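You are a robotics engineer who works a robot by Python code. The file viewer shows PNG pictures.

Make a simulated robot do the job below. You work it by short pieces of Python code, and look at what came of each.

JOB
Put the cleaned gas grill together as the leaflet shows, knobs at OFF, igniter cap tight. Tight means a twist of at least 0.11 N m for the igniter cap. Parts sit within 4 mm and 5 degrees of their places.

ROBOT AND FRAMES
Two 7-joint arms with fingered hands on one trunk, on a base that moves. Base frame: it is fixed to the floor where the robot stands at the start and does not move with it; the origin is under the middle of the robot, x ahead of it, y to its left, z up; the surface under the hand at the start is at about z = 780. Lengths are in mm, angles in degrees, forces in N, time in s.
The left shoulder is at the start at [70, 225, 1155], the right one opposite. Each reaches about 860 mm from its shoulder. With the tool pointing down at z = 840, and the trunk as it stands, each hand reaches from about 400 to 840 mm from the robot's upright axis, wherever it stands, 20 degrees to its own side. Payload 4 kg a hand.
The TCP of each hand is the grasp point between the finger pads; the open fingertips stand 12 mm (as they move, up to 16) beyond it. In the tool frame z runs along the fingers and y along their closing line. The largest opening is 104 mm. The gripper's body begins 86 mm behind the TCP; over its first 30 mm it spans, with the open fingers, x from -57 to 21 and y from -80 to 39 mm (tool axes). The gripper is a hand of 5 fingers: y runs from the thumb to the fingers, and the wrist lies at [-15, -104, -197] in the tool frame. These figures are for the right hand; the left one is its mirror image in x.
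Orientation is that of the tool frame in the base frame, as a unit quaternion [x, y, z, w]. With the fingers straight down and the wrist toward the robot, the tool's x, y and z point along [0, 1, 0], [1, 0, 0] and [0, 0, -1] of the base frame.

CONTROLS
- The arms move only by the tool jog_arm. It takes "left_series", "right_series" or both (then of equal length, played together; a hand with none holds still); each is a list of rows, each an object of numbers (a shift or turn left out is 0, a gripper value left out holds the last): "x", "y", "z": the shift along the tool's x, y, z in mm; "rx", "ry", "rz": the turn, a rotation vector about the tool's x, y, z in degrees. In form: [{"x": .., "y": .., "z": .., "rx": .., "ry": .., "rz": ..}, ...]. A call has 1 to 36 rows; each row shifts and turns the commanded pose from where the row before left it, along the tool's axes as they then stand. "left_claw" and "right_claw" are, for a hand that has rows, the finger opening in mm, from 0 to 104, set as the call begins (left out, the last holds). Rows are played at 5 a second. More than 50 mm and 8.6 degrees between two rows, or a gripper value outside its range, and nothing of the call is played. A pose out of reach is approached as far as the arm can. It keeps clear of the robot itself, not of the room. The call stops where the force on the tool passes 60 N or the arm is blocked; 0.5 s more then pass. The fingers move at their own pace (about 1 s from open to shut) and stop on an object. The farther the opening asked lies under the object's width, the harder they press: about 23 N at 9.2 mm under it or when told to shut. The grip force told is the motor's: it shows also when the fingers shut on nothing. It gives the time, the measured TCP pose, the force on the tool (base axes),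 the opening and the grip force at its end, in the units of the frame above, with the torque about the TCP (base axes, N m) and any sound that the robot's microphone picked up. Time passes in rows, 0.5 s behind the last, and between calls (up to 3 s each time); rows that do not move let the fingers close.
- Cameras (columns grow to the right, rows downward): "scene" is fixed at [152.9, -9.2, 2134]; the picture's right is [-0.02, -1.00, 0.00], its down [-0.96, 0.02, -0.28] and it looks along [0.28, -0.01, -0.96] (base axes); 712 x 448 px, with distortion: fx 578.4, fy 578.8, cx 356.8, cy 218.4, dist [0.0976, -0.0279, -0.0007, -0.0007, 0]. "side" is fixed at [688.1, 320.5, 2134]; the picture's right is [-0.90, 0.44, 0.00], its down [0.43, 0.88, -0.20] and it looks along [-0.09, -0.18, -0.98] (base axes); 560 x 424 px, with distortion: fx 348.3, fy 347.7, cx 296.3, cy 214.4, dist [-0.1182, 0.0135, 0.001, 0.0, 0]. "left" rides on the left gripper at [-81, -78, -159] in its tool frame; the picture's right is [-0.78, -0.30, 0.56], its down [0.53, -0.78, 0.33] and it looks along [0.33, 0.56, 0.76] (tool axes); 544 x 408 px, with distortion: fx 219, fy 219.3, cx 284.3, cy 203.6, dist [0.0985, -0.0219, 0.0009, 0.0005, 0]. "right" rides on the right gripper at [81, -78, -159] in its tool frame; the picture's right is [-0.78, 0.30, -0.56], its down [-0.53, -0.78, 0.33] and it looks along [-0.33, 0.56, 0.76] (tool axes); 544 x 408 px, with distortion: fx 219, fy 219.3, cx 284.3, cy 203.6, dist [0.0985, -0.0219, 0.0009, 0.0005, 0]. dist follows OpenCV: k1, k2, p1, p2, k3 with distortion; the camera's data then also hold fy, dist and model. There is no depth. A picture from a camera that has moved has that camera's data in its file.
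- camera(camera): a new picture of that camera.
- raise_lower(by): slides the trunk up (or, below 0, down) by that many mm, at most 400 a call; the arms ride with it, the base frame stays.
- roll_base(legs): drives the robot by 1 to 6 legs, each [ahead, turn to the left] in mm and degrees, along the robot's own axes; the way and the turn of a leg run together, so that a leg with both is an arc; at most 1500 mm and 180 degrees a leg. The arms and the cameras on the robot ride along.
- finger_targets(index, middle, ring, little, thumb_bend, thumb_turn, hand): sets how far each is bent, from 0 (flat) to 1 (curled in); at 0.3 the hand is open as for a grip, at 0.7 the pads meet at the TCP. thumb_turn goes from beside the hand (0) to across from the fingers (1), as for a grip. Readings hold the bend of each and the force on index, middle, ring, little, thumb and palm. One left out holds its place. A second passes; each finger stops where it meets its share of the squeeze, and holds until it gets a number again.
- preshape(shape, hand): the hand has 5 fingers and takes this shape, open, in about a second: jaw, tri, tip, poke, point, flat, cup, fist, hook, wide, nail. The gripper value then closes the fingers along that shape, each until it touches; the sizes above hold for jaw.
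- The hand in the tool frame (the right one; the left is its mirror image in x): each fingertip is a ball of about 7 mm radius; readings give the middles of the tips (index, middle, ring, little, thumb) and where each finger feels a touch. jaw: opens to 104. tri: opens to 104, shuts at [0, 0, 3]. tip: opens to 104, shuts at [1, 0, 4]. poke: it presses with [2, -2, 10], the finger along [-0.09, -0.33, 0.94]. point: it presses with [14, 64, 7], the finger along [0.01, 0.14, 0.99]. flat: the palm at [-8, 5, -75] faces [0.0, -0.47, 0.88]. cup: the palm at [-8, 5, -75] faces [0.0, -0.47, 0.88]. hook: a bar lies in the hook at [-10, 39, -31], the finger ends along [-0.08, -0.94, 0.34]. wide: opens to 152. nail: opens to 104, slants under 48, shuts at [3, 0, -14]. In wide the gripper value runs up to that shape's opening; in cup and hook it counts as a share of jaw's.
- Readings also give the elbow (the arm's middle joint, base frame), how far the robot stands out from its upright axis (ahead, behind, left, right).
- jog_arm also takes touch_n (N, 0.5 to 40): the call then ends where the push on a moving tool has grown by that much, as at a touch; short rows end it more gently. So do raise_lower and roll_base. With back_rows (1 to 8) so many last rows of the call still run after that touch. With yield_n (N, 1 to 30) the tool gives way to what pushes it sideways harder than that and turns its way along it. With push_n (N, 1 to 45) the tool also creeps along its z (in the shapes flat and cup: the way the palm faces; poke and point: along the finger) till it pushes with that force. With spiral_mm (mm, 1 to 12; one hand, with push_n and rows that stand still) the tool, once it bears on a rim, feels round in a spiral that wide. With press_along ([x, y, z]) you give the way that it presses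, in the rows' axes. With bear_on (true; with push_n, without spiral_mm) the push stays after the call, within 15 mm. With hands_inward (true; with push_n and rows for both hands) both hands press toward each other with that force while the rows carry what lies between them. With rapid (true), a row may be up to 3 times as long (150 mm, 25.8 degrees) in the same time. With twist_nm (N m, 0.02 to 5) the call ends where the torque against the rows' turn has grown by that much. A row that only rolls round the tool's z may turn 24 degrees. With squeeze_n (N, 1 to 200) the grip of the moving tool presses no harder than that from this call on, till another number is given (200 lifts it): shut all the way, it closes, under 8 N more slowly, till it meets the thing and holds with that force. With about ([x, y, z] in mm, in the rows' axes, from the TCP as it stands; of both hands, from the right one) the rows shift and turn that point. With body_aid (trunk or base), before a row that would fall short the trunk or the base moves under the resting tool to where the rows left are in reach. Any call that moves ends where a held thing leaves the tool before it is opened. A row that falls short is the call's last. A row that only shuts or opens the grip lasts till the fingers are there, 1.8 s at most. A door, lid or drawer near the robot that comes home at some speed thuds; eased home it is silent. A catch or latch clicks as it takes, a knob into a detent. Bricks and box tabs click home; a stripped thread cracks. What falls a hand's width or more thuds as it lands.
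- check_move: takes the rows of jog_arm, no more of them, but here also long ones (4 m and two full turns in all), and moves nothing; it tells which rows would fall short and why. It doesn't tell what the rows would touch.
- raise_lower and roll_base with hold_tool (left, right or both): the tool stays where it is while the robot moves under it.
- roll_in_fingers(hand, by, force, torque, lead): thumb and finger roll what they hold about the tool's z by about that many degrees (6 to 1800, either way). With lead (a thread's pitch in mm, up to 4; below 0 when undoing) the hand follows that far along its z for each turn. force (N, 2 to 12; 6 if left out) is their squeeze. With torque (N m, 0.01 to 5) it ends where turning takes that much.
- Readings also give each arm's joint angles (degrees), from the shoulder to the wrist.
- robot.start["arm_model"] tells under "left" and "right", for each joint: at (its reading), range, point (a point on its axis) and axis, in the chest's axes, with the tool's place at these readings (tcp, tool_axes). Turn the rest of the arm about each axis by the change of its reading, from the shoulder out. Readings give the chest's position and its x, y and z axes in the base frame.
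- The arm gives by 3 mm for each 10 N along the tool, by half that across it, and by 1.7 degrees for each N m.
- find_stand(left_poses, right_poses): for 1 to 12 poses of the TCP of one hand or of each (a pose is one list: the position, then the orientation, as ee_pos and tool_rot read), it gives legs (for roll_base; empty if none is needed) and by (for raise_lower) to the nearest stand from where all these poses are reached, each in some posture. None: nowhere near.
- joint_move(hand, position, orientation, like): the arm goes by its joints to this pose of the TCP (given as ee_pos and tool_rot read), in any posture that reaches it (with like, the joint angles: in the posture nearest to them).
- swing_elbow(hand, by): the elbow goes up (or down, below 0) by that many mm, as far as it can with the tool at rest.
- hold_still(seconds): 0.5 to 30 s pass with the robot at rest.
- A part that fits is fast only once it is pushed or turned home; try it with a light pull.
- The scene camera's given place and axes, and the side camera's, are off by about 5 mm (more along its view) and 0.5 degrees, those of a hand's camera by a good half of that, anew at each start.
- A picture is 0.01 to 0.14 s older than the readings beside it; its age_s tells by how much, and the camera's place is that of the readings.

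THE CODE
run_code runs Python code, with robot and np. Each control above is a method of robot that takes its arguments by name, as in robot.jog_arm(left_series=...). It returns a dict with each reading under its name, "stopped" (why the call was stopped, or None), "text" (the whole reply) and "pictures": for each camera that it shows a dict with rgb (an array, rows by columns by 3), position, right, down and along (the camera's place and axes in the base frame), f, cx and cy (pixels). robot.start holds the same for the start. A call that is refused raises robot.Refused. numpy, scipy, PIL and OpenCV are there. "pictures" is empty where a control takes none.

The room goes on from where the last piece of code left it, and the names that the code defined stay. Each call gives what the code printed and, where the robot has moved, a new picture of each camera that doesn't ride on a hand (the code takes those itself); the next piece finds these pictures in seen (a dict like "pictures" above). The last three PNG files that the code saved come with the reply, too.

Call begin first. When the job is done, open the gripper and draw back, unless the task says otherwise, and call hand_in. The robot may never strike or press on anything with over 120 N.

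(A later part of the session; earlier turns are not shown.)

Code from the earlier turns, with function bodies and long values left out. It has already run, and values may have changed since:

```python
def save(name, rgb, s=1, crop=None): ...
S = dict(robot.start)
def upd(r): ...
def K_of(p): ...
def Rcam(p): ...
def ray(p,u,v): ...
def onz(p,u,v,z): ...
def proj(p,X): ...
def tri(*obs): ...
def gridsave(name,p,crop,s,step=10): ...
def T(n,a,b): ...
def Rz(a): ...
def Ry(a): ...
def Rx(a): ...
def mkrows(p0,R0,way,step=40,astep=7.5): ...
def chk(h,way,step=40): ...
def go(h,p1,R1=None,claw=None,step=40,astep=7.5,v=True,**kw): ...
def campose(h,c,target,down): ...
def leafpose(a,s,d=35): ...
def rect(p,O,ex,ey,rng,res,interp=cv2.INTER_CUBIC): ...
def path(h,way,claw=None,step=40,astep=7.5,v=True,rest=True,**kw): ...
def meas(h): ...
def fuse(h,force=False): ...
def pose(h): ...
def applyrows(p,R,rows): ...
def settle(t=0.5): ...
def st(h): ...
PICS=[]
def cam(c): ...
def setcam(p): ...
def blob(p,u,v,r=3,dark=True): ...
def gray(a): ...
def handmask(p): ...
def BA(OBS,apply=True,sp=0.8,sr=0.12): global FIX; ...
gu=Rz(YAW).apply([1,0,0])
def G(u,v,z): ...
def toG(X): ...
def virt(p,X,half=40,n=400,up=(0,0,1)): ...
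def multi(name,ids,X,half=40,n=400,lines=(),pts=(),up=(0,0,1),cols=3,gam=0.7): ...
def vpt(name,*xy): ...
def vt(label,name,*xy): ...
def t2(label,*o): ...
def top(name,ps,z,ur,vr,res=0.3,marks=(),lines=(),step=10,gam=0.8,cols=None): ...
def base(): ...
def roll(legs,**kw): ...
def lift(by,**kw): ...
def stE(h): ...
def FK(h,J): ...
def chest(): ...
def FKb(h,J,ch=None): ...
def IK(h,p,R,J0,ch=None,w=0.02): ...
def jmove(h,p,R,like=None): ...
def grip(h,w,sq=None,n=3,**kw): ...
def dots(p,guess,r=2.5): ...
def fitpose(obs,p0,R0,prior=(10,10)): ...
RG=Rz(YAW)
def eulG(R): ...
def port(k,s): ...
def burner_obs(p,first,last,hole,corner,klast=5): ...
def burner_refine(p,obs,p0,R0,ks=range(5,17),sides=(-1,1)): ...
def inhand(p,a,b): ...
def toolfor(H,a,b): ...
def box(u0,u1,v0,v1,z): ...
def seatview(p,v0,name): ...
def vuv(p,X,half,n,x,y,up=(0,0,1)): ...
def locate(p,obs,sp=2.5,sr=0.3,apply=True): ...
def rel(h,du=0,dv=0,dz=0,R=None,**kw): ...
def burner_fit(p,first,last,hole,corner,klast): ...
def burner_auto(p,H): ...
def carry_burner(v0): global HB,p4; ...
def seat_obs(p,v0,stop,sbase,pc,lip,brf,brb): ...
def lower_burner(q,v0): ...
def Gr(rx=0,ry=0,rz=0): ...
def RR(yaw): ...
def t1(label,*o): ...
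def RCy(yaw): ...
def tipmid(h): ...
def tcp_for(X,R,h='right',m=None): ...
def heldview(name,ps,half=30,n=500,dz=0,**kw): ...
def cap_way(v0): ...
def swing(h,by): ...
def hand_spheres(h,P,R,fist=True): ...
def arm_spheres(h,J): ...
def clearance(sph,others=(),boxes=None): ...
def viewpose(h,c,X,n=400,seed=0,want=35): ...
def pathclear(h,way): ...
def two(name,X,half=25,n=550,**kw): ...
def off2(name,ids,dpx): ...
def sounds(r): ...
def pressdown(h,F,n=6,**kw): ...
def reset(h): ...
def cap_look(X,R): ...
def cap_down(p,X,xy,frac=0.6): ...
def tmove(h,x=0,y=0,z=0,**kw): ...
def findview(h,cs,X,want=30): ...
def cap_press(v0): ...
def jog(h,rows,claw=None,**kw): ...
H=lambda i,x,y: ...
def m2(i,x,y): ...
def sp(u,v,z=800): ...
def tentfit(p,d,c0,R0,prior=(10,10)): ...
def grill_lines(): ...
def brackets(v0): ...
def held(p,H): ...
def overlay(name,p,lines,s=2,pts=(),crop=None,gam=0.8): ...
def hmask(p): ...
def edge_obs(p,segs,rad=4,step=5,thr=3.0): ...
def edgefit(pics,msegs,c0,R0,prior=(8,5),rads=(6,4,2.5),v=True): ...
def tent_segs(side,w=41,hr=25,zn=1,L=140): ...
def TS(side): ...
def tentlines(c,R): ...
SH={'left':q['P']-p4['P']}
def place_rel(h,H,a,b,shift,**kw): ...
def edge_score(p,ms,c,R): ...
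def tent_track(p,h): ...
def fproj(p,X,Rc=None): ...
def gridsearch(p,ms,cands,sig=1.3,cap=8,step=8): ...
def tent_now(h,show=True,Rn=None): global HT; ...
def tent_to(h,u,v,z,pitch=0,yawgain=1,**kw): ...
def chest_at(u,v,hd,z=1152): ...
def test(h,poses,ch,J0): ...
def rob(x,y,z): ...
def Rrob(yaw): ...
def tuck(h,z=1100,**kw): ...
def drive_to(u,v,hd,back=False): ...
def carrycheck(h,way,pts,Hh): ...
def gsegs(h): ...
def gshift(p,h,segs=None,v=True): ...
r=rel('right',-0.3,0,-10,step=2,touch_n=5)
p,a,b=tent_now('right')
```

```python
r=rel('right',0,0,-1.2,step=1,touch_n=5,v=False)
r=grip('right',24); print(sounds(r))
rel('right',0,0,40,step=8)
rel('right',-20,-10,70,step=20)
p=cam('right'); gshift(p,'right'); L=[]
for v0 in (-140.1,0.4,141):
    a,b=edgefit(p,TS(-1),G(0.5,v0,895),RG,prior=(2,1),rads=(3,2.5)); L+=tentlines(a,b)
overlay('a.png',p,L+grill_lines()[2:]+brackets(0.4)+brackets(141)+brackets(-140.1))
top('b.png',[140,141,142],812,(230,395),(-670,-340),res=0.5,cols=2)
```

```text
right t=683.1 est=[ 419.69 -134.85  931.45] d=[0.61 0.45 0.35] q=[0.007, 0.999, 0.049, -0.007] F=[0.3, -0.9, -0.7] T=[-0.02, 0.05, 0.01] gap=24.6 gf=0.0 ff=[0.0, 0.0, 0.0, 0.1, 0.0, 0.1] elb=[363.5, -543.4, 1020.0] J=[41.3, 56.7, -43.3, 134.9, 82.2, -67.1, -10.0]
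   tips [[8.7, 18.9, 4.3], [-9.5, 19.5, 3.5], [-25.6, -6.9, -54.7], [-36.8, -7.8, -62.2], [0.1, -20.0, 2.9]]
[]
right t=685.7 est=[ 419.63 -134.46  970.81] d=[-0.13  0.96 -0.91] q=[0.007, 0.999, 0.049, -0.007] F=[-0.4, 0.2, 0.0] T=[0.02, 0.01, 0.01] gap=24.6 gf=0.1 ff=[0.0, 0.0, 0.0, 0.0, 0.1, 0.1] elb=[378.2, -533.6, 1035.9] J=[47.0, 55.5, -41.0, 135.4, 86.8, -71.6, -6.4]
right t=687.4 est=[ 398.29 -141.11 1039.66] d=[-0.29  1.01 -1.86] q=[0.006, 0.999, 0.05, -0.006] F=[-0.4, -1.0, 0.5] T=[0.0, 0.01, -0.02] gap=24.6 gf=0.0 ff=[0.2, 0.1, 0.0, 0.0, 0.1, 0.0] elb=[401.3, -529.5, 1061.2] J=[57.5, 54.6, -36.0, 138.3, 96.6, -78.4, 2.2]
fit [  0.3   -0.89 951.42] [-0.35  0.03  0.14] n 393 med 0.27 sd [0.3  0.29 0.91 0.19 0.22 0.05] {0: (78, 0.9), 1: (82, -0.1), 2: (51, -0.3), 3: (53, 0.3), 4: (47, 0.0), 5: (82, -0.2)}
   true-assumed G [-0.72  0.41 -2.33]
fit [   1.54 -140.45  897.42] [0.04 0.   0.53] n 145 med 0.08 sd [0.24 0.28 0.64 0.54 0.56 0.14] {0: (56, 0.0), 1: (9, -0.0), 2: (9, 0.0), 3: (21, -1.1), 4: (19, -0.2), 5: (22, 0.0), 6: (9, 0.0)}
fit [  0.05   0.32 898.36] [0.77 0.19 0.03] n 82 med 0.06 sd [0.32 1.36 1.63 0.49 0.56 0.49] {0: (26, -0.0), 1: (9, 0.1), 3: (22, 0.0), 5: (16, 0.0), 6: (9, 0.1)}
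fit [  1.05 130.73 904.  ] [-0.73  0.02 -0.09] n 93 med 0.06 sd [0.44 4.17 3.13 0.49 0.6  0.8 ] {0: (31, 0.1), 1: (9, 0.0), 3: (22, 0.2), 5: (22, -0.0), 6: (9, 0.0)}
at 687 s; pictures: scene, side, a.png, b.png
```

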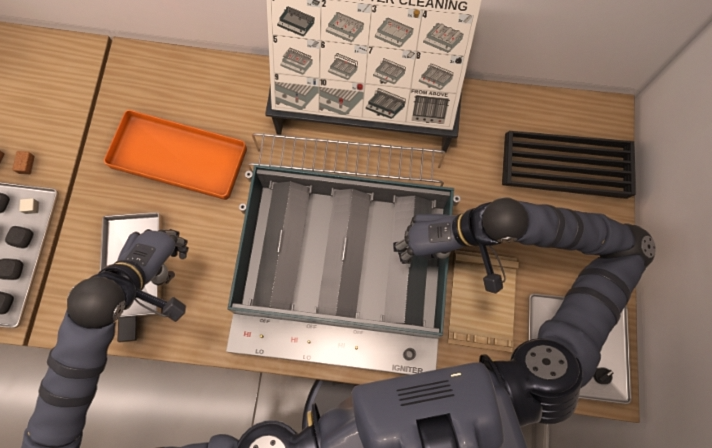

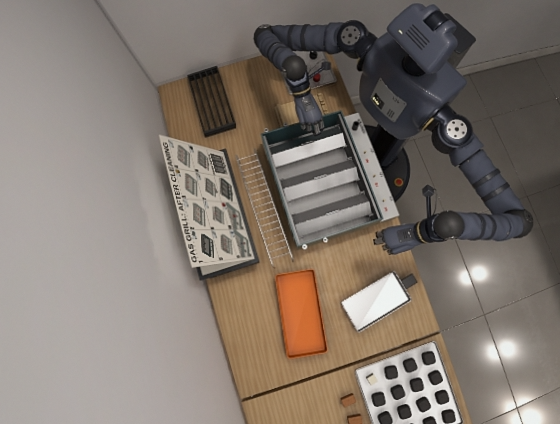

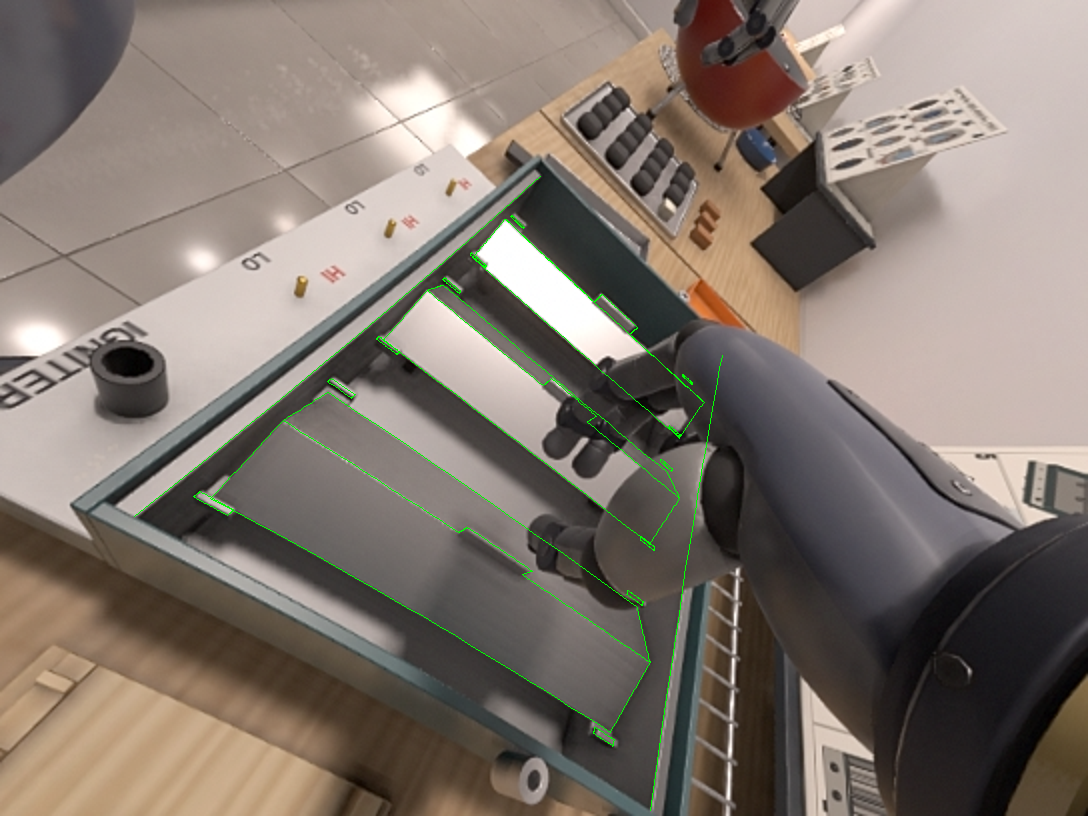

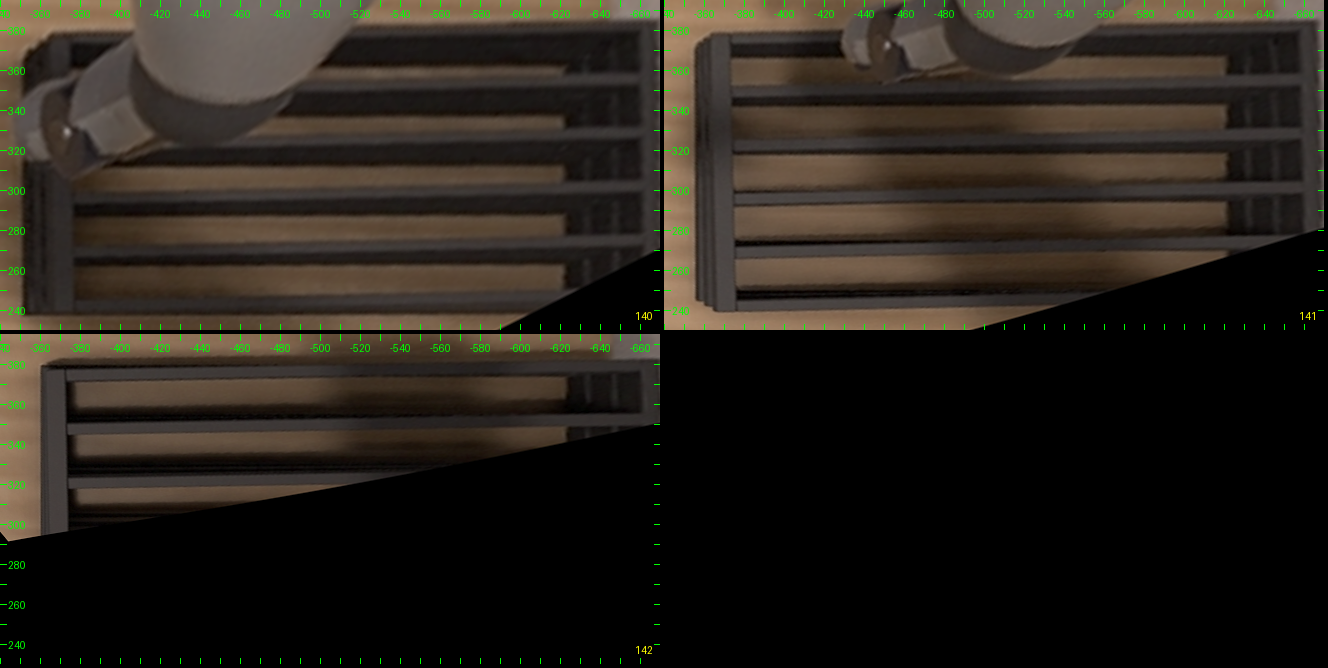

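```python
multi('a.png',[140,141,142,143,144,138],G(375,-368,812),half=30,n=440,gam=0.45,up=gu)
multi('b.png',[140,141,138],G(245,-368,812),half=30,n=440,gam=0.45,up=gu)
multi('c.png',[140,141,142,143],G(378,-650,812),half=40,n=440,gam=0.45,up=gu,cols=2)
```

```text
at 687 s; pictures: a.png, b.png, c.png
```

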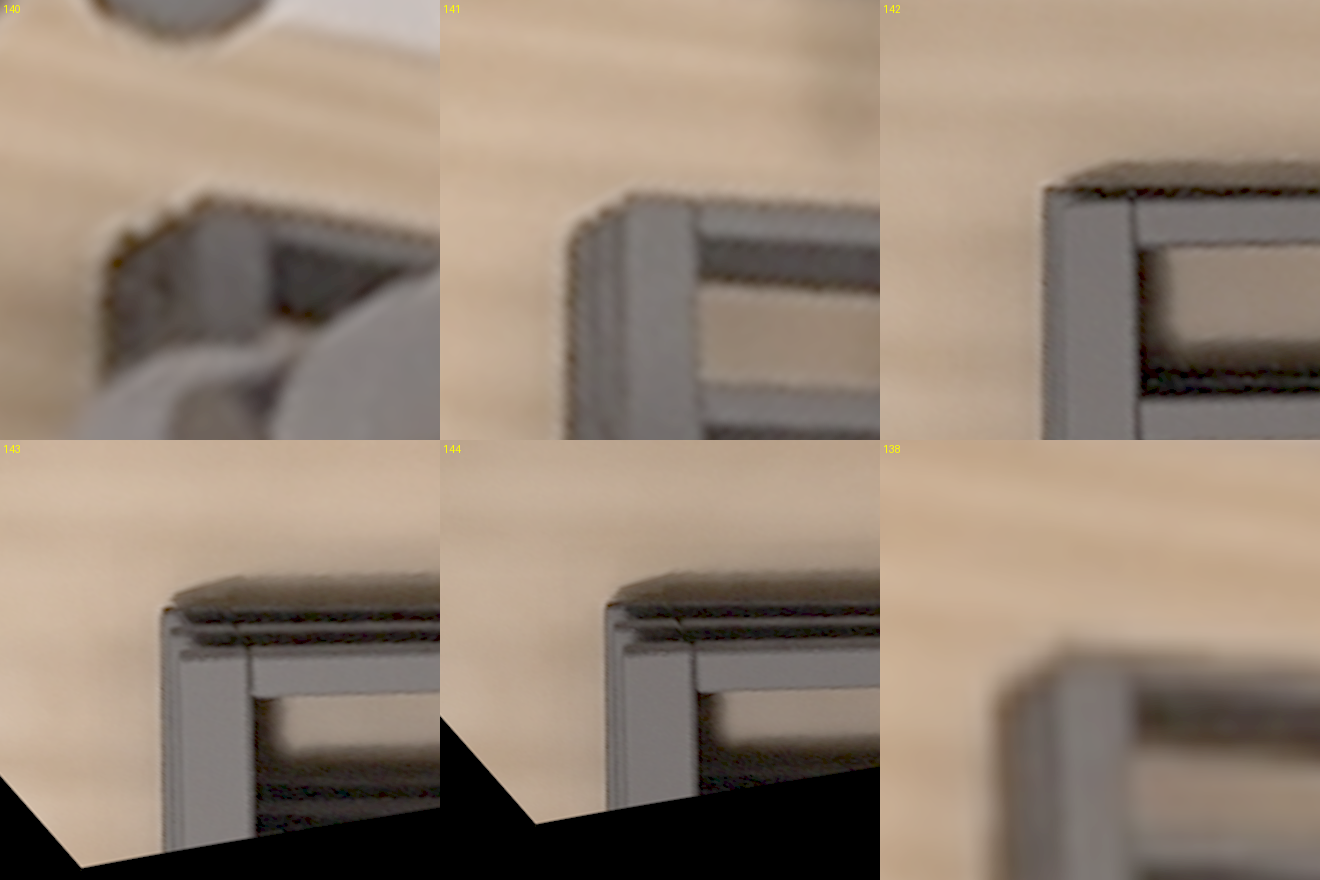

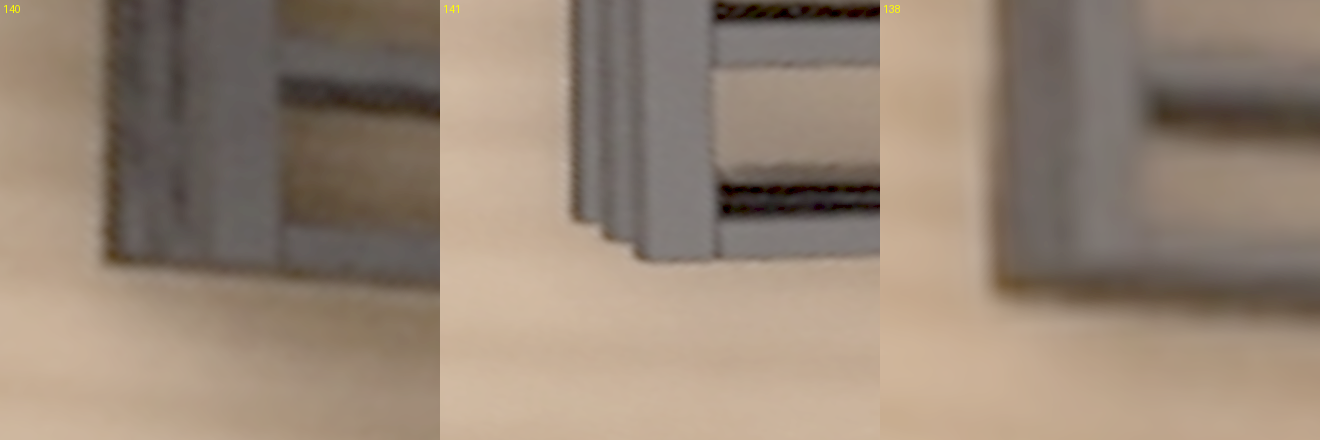

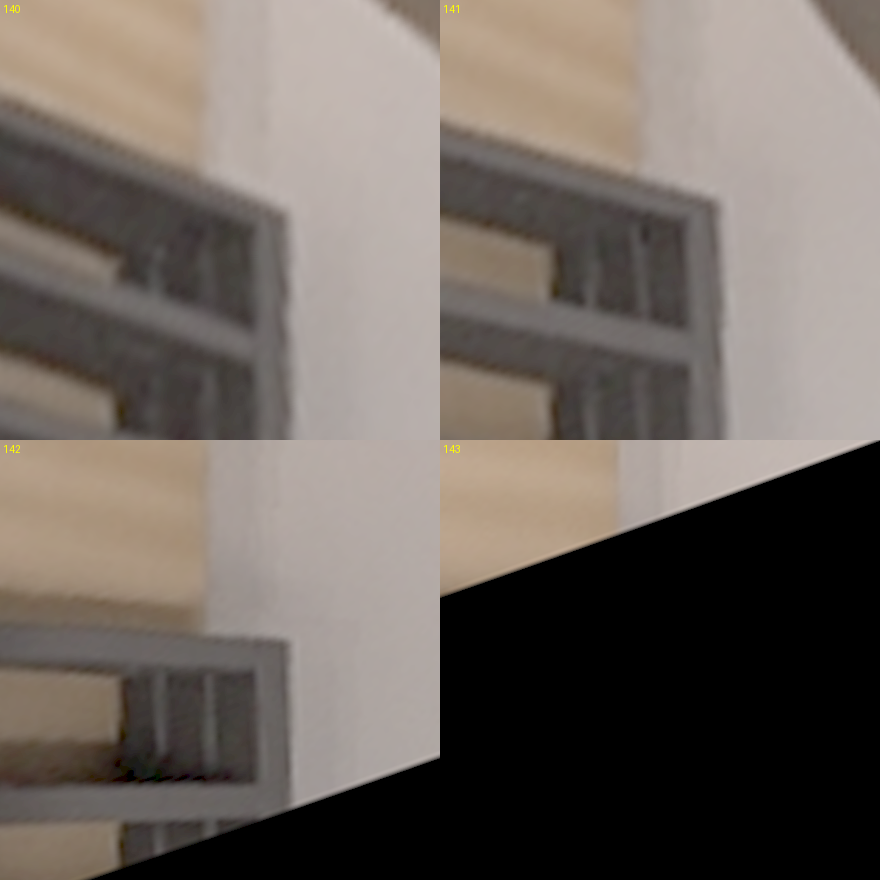

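```python
A=vt('inner far-left','a.png',(272,238),(697,238),(1138,247),(253,697),(697,692),(1135,685))
vt('outer far-left','a.png',(200,198),(628,197),(183,657),(626,653))
vt('near junction','b.png',(281,268),(717,257))
vt('near inner 2nd bar','b.png',(281,74),(714,67),(1148,90))
vt('far-right outer','c.png',(287,212),(719,201),(289,641))
for i in (140,141,142,143,144): print(toG(PICS[i]['position']))
for z in (816,818,820):
    print(z,[toG(onz(*o,z)).round(1) for o in vpt('c.png',(287,212),(719,201),(289,641))])
```

```text
inner far-left G [ 370.77 -372.68  816.19] B [ 754.71 -417.47  816.19] [1.2, 0.6, 0.4, 0.5, 0.4, 1.2]
outer far-left G [ 376.07 -363.21  815.67] B [ 761.27 -408.82  815.67] [0.6, 0.6, 0.4, 0.4]
near junction G [ 239.48 -376.7   811.31] B [ 624.12 -403.34  811.31] [0.6, 0.6]
near inner 2nd bar G [ 265.55 -375.55  812.77] B [ 650.1  -405.79  812.77] [1.3, 0.3, 1.4]
far-right outer G [ 382.07 -661.37  818.01] B [ 726.07 -704.96  818.01] [0.7, 1.4, 0.8]
[ 155.75 -223.27 1177.25]
[ 255.21 -306.53 1107.39]
[ 353.34 -362.78 1055.  ]
[ 395.42 -363.58 1005.04]
[ 394.48 -363.51  977.56]
816 [array([ 382.9, -664.4,  816. ]), array([ 383.4, -662.1,  816. ]), array([ 382.1, -665.2,  816. ])]
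818 [array([ 381.6, -661.9,  818. ]), array([ 382.5, -659.6,  818. ]), array([ 381.9, -662.6,  818. ])]
820 [array([ 380.4, -659.5,  820. ]), array([ 381.7, -657.2,  820. ]), array([ 381.7, -660.1,  820. ])]
at 687 s; pictures: none, as the robot has not moved
```

```python
J0=[50,55,-30,100,60,-70,15]
for s in [(-440,-120,10),(-440,-90,5),(-420,-60,5)]:
    print(s); test('right',[(G(312,-512,815),RR(1)),(G(312,-505,900),RR(1)),(G(230,-430,990),RR(10)),(G(100,-250,1020),RR(45)),(G(0,-140,1020),RR(90)),(G(0,-140,955),RR(90)),(G(0,0,955),RR(90)),(G(0,140,955),RR(90)),(G(0,140,1020),RR(90))],chest_at(*s,1157),J0)
```

```text
(-440, -120, 10)
    [ 312. -512.  815.] err 0.0 [ 50.  46. -35.  52.  54. -54.   1.] elb [-103. -523. 1019.]
    [ 312. -505.  900.] err 0.0 [ 56.  49. -34.  59.  54. -65.   5.] elb [ -98. -535. 1047.]
    [ 230. -430.  990.] err 0.0 [ 53.  59. -31.  90.  60. -79.  16.] elb [-132. -575. 1063.]
    [ 100. -250. 1020.] err 0.0 [ 55.  54. -34. 116.  73. -86.  13.] elb [-112. -553. 1055.]
    [   0. -140. 1020.] err 0.0 [ 59.  39. -39. 118.  89. -91. -11.] elb [ -66. -483. 1035.]
    [   0. -140.  955.] err 0.0 [ 51.  41. -42. 119.  83. -84. -16.] elb [ -91. -498. 1006.]
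    [  0.   0. 955.] err 0.0 [ 59.  19. -54. 107.  71. -83.  -7.] elb [ -41. -373. 1006.]
    [ -0. 140. 955.] err 0.0 [ 65.  -3. -59.  84.  63. -79.  -7.] elb [ -41. -243. 1027.]
    [  -0.  140. 1020.] err 0.0 [ 72.  -5. -56.  83.  67. -84.  -5.] elb [ -30. -232. 1066.]
(-440, -90, 5)
    [ 312. -512.  815.] err 0.0 [ 58.  38. -36.  38.  55. -52.  -9.] elb [ -98. -480. 1031.]
    [ 312. -505.  900.] err 0.0 [ 63.  42. -37.  48.  54. -63.  -3.] elb [ -99. -497. 1057.]
    [ 230. -430.  990.] err 0.0 [ 58.  52. -34.  83.  59. -79.  10.] elb [-142. -545. 1061.]
    [ 100. -250. 1020.] err 0.0 [ 57.  50. -35. 112.  74. -86.   7.] elb [-134. -534. 1051.]
    [   0. -140. 1020.] err 0.0 [ 60.  36. -40. 115.  91. -92. -16.] elb [ -91. -471. 1033.]
    [   0. -140.  955.] err 0.0 [ 52.  39. -43. 116.  85. -86. -21.] elb [-116. -484. 1004.]
    [  0.   0. 955.] err 0.0 [ 60.  18. -54. 106.  73. -83. -11.] elb [ -63. -367. 1006.]
    [ -0. 140. 955.] err 0.0 [ 65.  -4. -60.  84.  65. -80. -10.] elb [ -55. -239. 1026.]
    [  -0.  140. 1020.] err 0.0 [ 72.  -6. -56.  83.  69. -84.  -7.] elb [ -43. -229. 1065.]
(-420, -60, 5)
    [ 312. -512.  815.] err 0.0 [ 55.  42. -34.  42.  58. -53. -11.] elb [ -97. -472. 1027.]
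    [ 312. -505.  900.] err 0.0 [ 60.  46. -35.  51.  56. -63.  -5.] elb [ -98. -488. 1053.]
    [ 230. -430.  990.] err 0.0 [ 55.  57. -31.  86.  62. -78.   8.] elb [-146. -536. 1064.]
    [ 100. -250. 1020.] err 0.0 [ 54.  56. -32. 115.  78. -85.   6.] elb [-143. -531. 1057.]
    [   0. -140. 1020.] err 0.0 [ 57.  42. -36. 121.  94. -92. -17.] elb [ -92. -470. 1033.]
    [   0. -140.  955.] err 0.0 [ 48.  45. -40. 122.  88. -85. -22.] elb [-120. -484. 1007.]
    [  0.   0. 955.] err 0.0 [ 58.  23. -53. 113.  75. -84.  -9.] elb [ -53. -368. 1002.]
    [ -0. 140. 955.] err 0.0 [ 63.   1. -60.  94.  66. -81.  -6.] elb [ -34. -240. 1017.]
    [  -0.  140. 1020.] err 0.0 [ 70.  -1. -57.  93.  70. -86.  -3.] elb [ -20. -228. 1056.]
at 687 s; pictures: none, as the robot has not moved
```

```python
go('right',rob(490,-30,1100),Rrob(45)); swing('right',40)
r=roll([[-200,0]])
r=roll(drive_to(-440,-95,5)); stE('right')
```

```text
right t=689.5 est=[ 519.65  -29.44 1100.21] d=[-1.25 -1.06  0.19] q=[0.268, 0.963, -0.003, 0.0] F=[0.0, 0.0, 0.7] T=[-0.02, -0.03, 0.01] gap=24.6 gf=0.1 ff=[0.0, 0.1, 0.1, 0.1, 0.1, 0.0] elb=[484.3, -385.9, 1123.6] J=[81.3, 28.2, -52.3, 110.8, 73.7, -93.0, 29.8]
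right t=691.0 est=[ 519.77  -29.59 1100.27] d=[ 0.23 -0.31  0.13] q=[0.268, 0.963, -0.003, -0.001] F=[-0.2, -0.2, 1.0] T=[0.01, 0.02, -0.04] gap=24.6 gf=0.0 ff=[0.1, 0.0, 0.0, 0.0, 0.0, 0.0] elb=[481.5, -407.9, 1158.4] J=[88.2, 32.2, -61.4, 110.8, 78.5, -85.5, 31.6]
   elbow G [  98.85 -400.9  1158.4 ] out [548.0, 270.0, 621.0, 460.0]
base G [-567.98 -251.87] heading G 22.73 out [549.0, 270.0, 621.0, 460.0] chest [-155.4, -167.6, 1157.1]
base G [-567.98 -251.87] heading G 22.73 out [549.0, 270.0, 621.0, 460.0] chest [-155.4, -167.6, 1157.1]
base G [-435.72  -88.76] heading G 5.43 out [548.0, 270.0, 621.0, 460.0] chest [-5.2, -23.7, 1156.8]
   elbow G [ -43.68 -440.24 1158.2 ] out [548.0, 270.0, 621.0, 460.0]
at 699 s; pictures: scene, side
```

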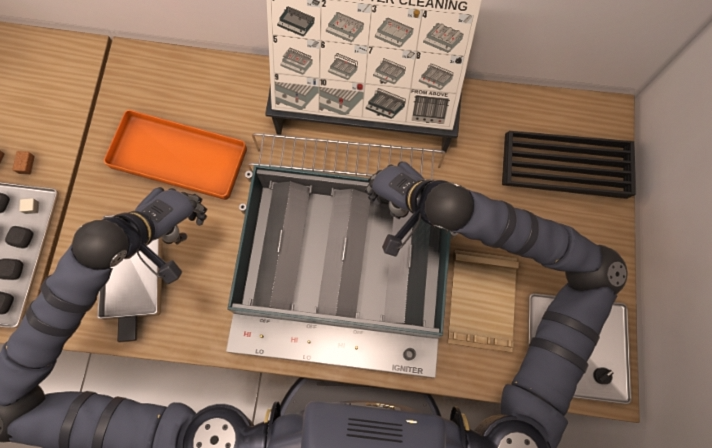

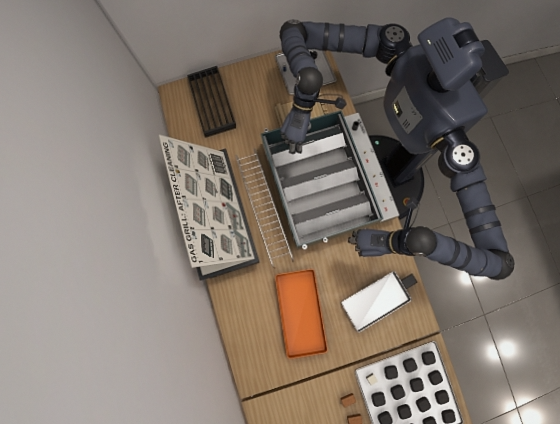

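```python
go('left',G(-100,380,1100),RR(-20)); stE('left')
go('right',G(100,-200,1060),RR(35)); swing('right',-70)
go('right',G(230,-400,990),RR(10)); stE('right'); q1=cam('right')
grip('right',38)
go('right',G(312,-505,890),RR(1.2)); stE('right'); q2=cam('right')
print(q1['id'],q2['id'])
overlay('a.png',q1,[],gam=0.55); overlay('b.png',q2,[],gam=0.55)
```

```text
left t=701.1 est=[ 392.98  392.47 1099.02] d=[ 0.52 -0.37 -0.72] q=[0.857, 0.516, -0.001, 0.0] F=[-0.5, -0.3, 0.0] T=[0.03, 0.01, -0.01] gap=26.2 gf=0.0 ff=[0.0, 0.1, 0.1, 0.1, 0.0, 0.0] elb=[26.6, 523.0, 1182.4] J=[76.7, 104.9, -53.0, 116.2, 110.9, -73.4, -10.1]
   elbow G [-480.13  458.34 1182.4 ] out [548.0, 270.0, 613.0, 460.0]
right t=702.8 est=[ 509.12 -210.89 1060.36] d=[-0.82 -1.21  0.24] q=[0.523, 0.852, 0.0, 0.0] F=[0.4, -0.5, -0.2] T=[0.02, -0.01, 0.01] gap=24.6 gf=0.2 ff=[0.0, 0.0, 0.0, 0.0, 0.0, 0.1] elb=[264.7, -507.3, 1129.8] J=[80.3, 50.9, -58.6, 114.6, 74.8, -82.4, 30.6]
right t=704.4 est=[ 509.08 -210.89 1060.49] d=[-0.08 -0.01  0.21] q=[0.523, 0.852, 0.0, 0.0] F=[0.3, 0.0, 0.6] T=[0.03, -0.02, -0.01] gap=24.6 gf=0.1 ff=[0.0, 0.0, 0.0, 0.0, 0.0, 0.0] elb=[286.1, -471.5, 1060.9] J=[64.6, 40.8, -36.8, 114.6, 65.6, -97.1, 25.3]
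   elbow G [ -85.9  -490.85 1060.9 ] out [578.0, 270.0, 613.0, 511.0]
right t=706.9 est=[ 612.44 -424.11  990.06] d=[0.76 0.81 0.04] q=[0.694, 0.72, 0.002, -0.001] F=[-0.3, 0.0, 0.4] T=[0.01, -0.02, 0.0] gap=24.6 gf=0.1 ff=[0.0, 0.0, 0.0, 0.0, 0.1, 0.1] elb=[237.4, -508.6, 1052.5] J=[57.2, 50.5, -32.9, 86.6, 56.4, -81.2, 13.6]
   elbow G [-129.02 -534.31 1052.5 ] out [693.0, 270.0, 613.0, 549.0]
right t=708.6 est=[ 612.44 -424.11  990.06] d=[0.86 0.81 0.04] q=[0.694, 0.72, 0.002, -0.001] F=[-0.8, 0.0, -0.1] T=[0.01, 0.01, -0.04] gap=37.7 gf=0.1 ff=[0.0, 0.1, 0.0, 0.1, 0.0, 0.0] elb=[237.4, -508.6, 1052.5] J=[57.2, 50.5, -32.9, 86.6, 56.4, -81.2, 13.6]
   tips [[9.0, 26.2, 3.6], [-8.8, 25.3, 4.0], [-25.6, -6.9, -54.7], [-36.8, -7.8, -62.2], [0.2, -26.3, 2.3]]
right t=710.7 est=[ 678.9  -540.15  888.5 ] d=[ 0.6   0.25 -1.4 ] q=[0.746, 0.666, -0.001, 0.0] F=[-0.5, 0.8, -0.4] T=[0.0, 0.02, -0.04] gap=37.7 gf=0.0 ff=[0.0, 0.0, 0.1, 0.1, 0.0, 0.2] elb=[273.4, -476.6, 1043.9] J=[60.2, 42.1, -33.8, 49.3, 52.4, -62.7, -3.5]
   elbow G [ -97.78 -497.65 1043.9 ] out [767.0, 270.0, 613.0, 548.0]
153 154
at 711 s; pictures: scene, side, a.png, b.png
```

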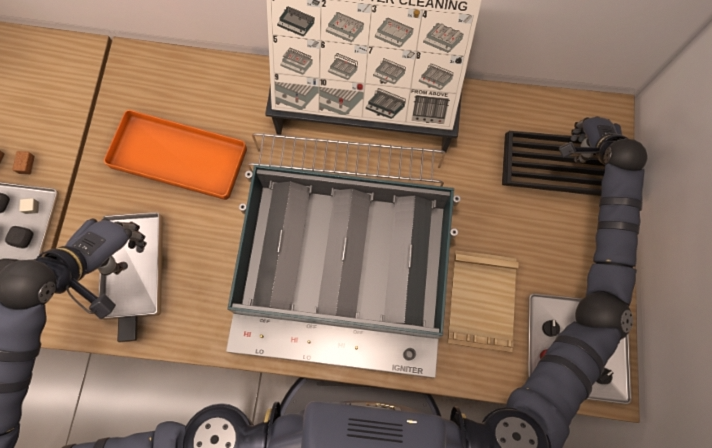

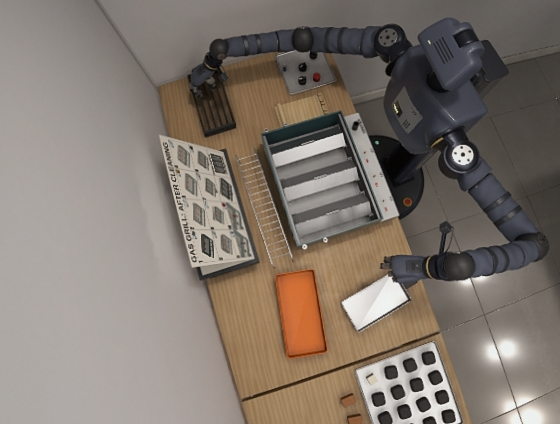

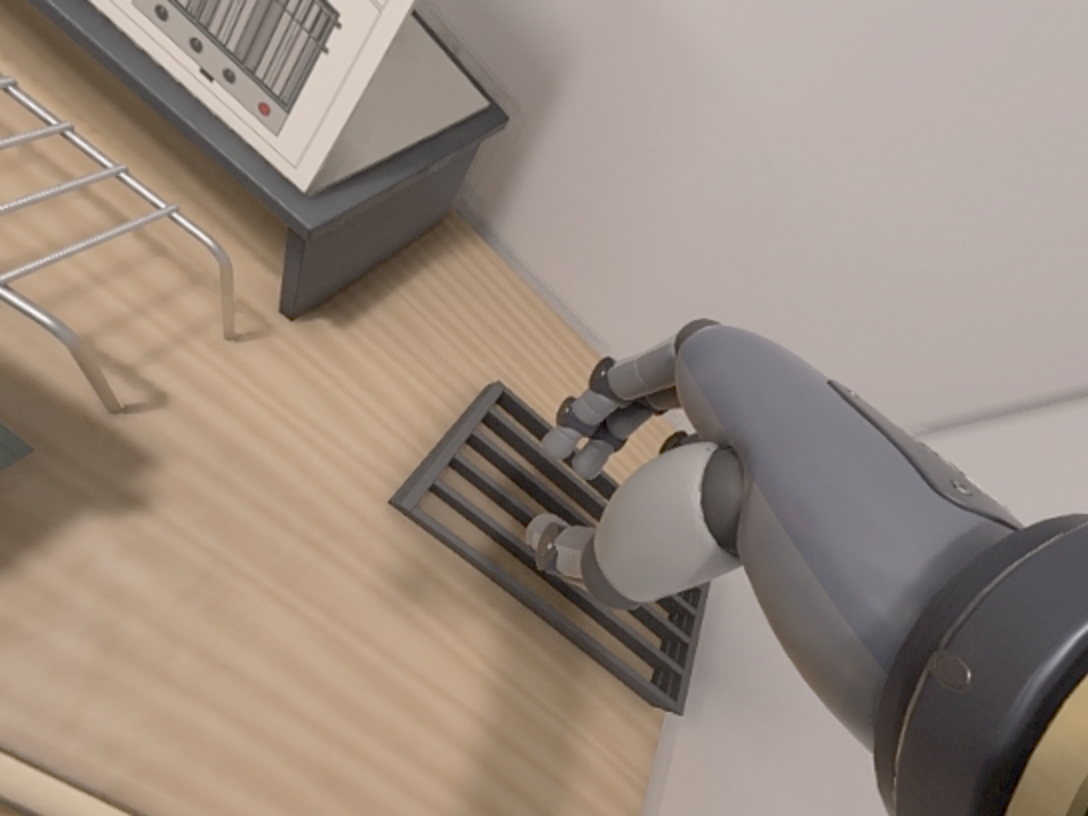

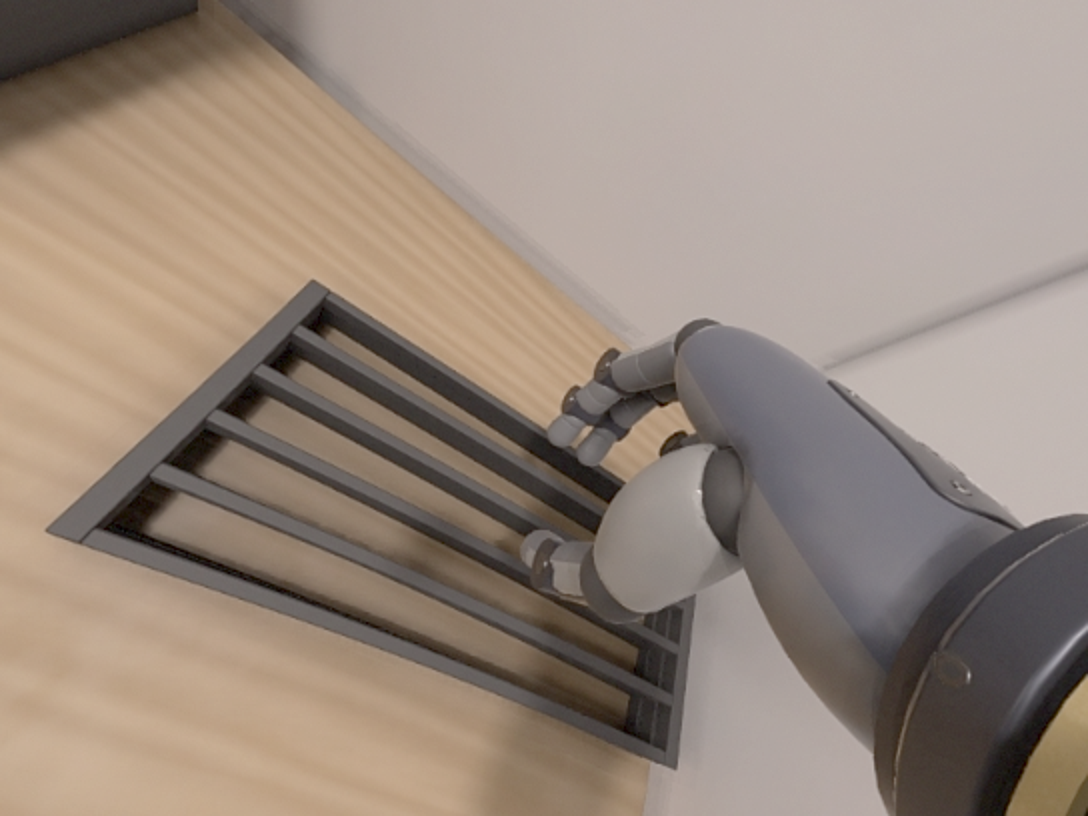

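```python
top('a.png',[154,153],817,(230,395),(-675,-345),res=0.3,cols=1,gam=0.5)
for z in (816,817,818,819):
    C=[toG(onz(q2,*m2(0,*q),z)) for q in ((313,280),(47,530),(677,770))]
    print(z,np.round(C,1).tolist(),np.linalg.norm(C[0]-C[1]),np.linalg.norm(C[2]-C[1]))
t1('FL',H(154,313,280),H(153,499,382),*[(o[0]['id'],o[1],o[2]) for o in vpt('a.png',(200,198),(628,197),(183,657),(626,653))])
t1('NL',H(154,47,530),H(153,389,502))
t1('NR',H(154,677,770),H(153,682,714))
```

```text
816 [[376.1, -363.8, 816.0], [238.9, -366.5, 816.0], [244.3, -666.4, 816.0]] 137.18778121964408 299.9915104784984
817 [[375.5, -364.1, 817.0], [238.9, -366.7, 817.0], [244.2, -665.4, 817.0]] 136.5904941431043 298.6854098135012
818 [[374.8, -364.3, 818.0], [238.9, -367.0, 818.0], [244.2, -664.3, 818.0]] 135.99320706656468 297.3793091485042
819 [[374.2, -364.6, 819.0], [238.8, -367.3, 819.0], [244.1, -663.3, 819.0]] 135.3959199900248 296.073208483507
FL G [ 376.05 -363.76  814.66] [0.8, 2.5, 0.3, 1.1, 0.9, 0.4]
NL G [ 239.48 -361.3   796.61] [0.2, 0.2]
NR G [ 244.2  -665.29  816.65] [0.3, 0.3]
at 711 s; pictures: a.png
```

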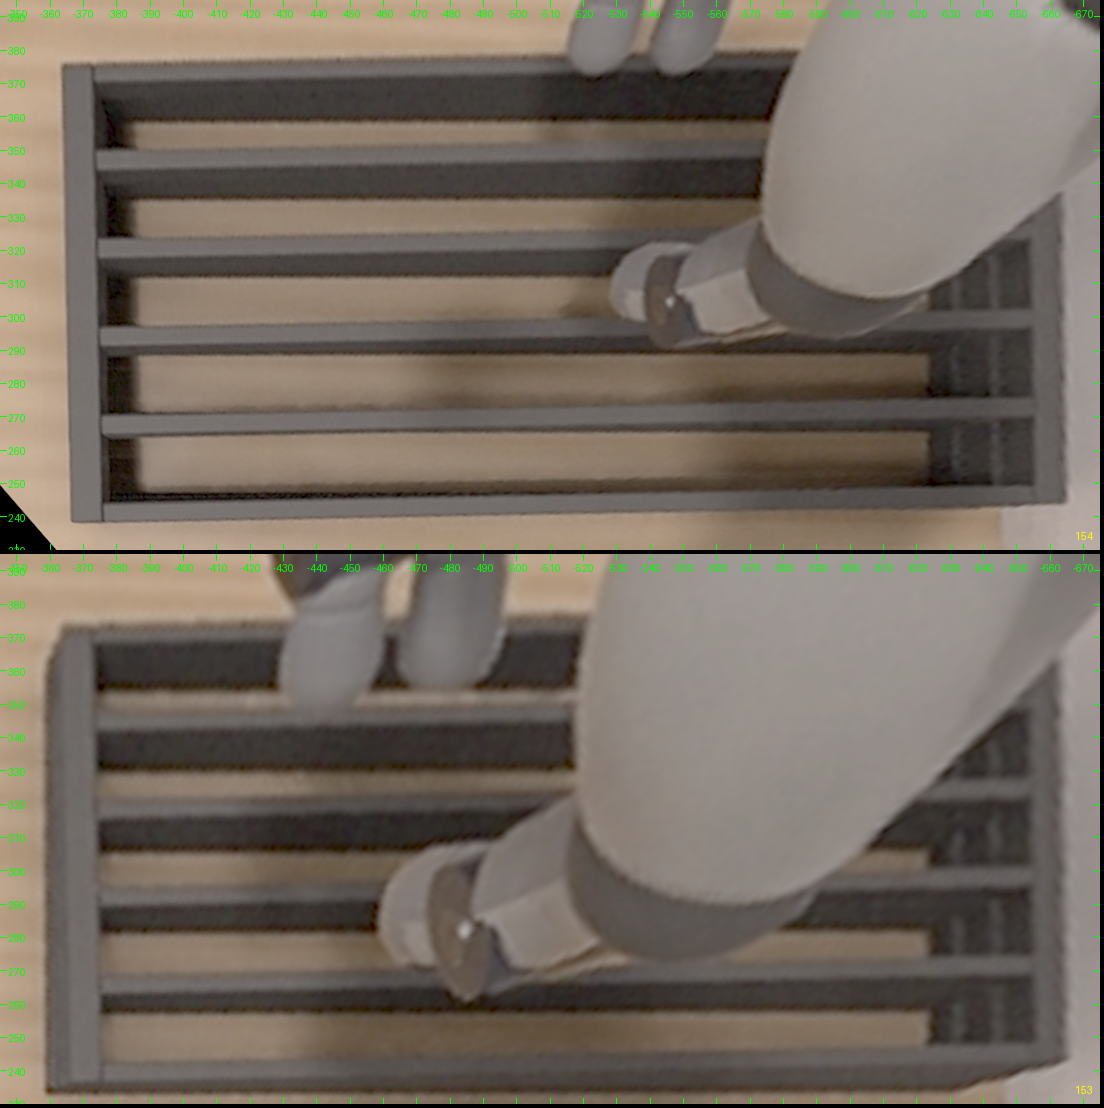

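```python
GL,GW=149.4,68.3; BARS=[(k-2.5)*26.24 for k in range(6)]
GS=[((-GL,-GW,0),(GL,-GW,0)),((-GL,-GW,0),(-GL,GW,0)),((-GL,GW,0),(-10,GW,0)),((GL,-GW,0),(GL,-10,0))]+[((-135,BARS[k]+2.7,0),(x1,BARS[k]+2.7,0)) for k,x1 in ((1,120),(2,-25),(3,-25),(4,-25))]
def gratelines(c,R):
    Ls=[[(-GL,-GW,0),(GL,-GW,0),(GL,GW,0),(-GL,GW,0),(-GL,-GW,0)]]+[[(-140,y+d,0),(140,y+d,0)] for y in BARS[1:5] for d in (2.7,)]
    return [[c+R.apply(q) for q in L] for L in Ls]
a,b=edgefit(q2,GS,G(310,-514.7,817),RG*Rz(-89),prior=(3,1),rads=(3,2.5,2))
g=toG(a); e=eulG(b)
go('right',G(g[0]+0.3,g[1],g[2]+22),RR(e[2]+90),step=15); p=cam('right')
a,b=edgefit(p,GS,a,b,prior=(3,1),rads=(3,2.5,2)); print(p['R'].inv().apply(a-p['P']))
overlay('a.png',p,gratelines(a,b),gam=0.55)
```

```text
fit [ 309.15 -515.05  818.91] [ -0.02   0.82 -88.86] n 239 med 0.19 sd [0.08 0.18 0.22 0.23 0.29 0.05] {0: (59, -0.1), 1: (27, -0.0), 2: (27, -0.2), 3: (11, 0.2), 4: (51, -0.1), 5: (21, 0.4), 6: (21, 0.2), 7: (22, 0.1)}
right t=712.8 est=[ 674.64 -549.93  840.67] d=[ 0.46  0.13 -0.37] q=[0.746, 0.666, -0.001, 0.0] F=[-0.4, -0.5, 0.1] T=[0.02, 0.0, -0.03] gap=37.7 gf=0.0 ff=[0.1, 0.0, 0.0, 0.0, 0.0, 0.0] elb=[269.4, -470.3, 1029.8] J=[56.7, 41.0, -32.9, 45.2, 53.3, -57.1, -6.9]
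fit [ 309.2  -515.78  816.9 ] [ -0.42   0.99 -88.89] n 221 med 0.27 sd [0.09 0.2  0.2  0.18 0.24 0.06] {0: (57, -0.2), 1: (24, 0.0), 2: (27, -0.2), 3: (11, 0.4), 4: (51, 0.6), 5: (21, 0.2), 6: (22, -0.0), 7: (8, 2.1)}
[-0.84 -0.55 23.77]
at 713 s; pictures: scene, side, a.png
```

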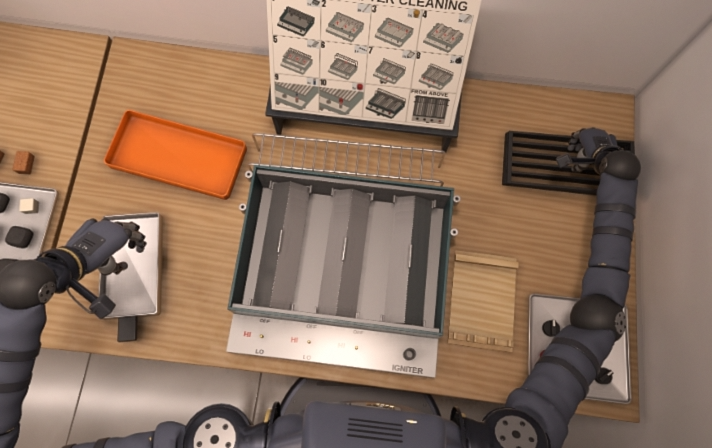

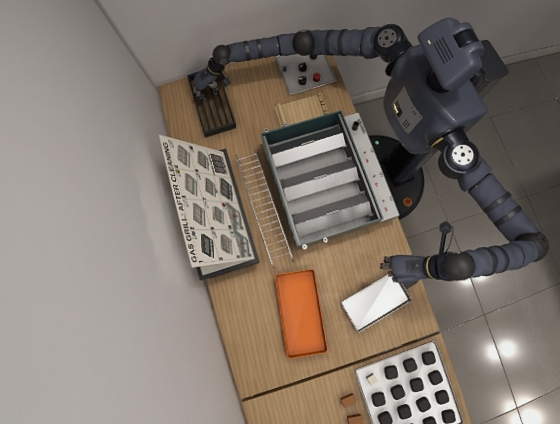

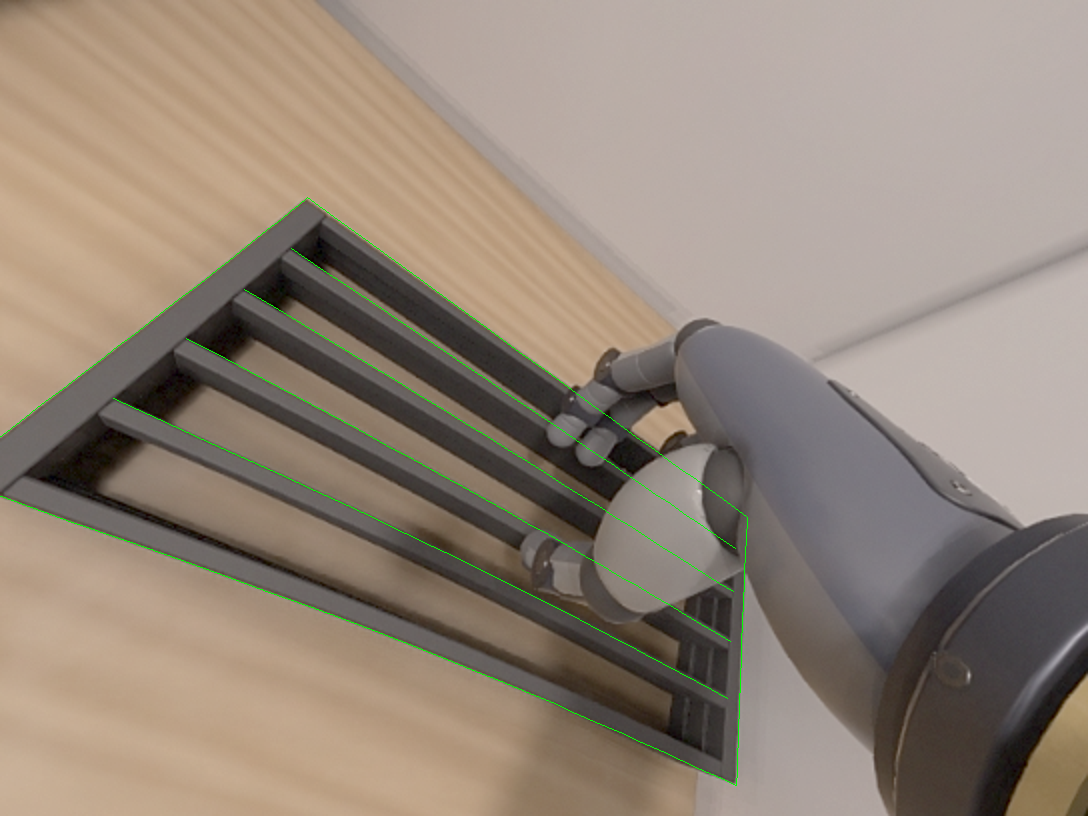

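```python
d=p['R'].inv().apply(a-p['P'])
P,R=pose('right')
r=go('right',P+R.apply([d[0],d[1]+0.2,d[2]+1.8]),R,step=4,touch_n=4); p=cam('right')
a,b=edgefit(p,GS,a,b,prior=(3,1),rads=(3,2.5,2)); print(p['R'].inv().apply(a-p['P'])); print(S['right_fingertips'])
overlay('a.png',p,gratelines(a,b),gam=0.55)
```

```text
right t=715.4 est=[ 674.48 -550.92  815.45] d=[ 0.62 -0.38  0.75] q=[0.747, 0.665, -0.001, 0.0] F=[-0.8, 0.1, 2.4] T=[-0.02, -0.03, -0.03] gap=38.8 gf=0.2 ff=[0.1, 1.6, 0.0, 0.0, 0.0, 0.0] elb=[270.0, -461.5, 1024.3] J=[55.6, 39.5, -32.6, 41.9, 53.6, -53.9, -8.9]
fit [ 309.02 -516.3   816.3 ] [ -0.51   0.97 -88.87] n 228 med 0.3 sd [0.08 0.19 0.15 0.15 0.2  0.06] {0: (55, -0.2), 1: (22, -0.0), 2: (27, -0.1), 3: (11, 0.3), 4: (48, 0.7), 5: (22, 0.2), 6: (22, -0.0), 7: (21, 0.2)}
[-0.36 -0.71 -0.85]
[[9.0, 26.2, 3.6], [-9.2, 25.1, 3.7], [-25.6, -6.9, -54.7], [-36.8, -7.8, -62.2], [0.2, -26.3, 2.3]]
at 715 s; pictures: scene, side, a.png
```

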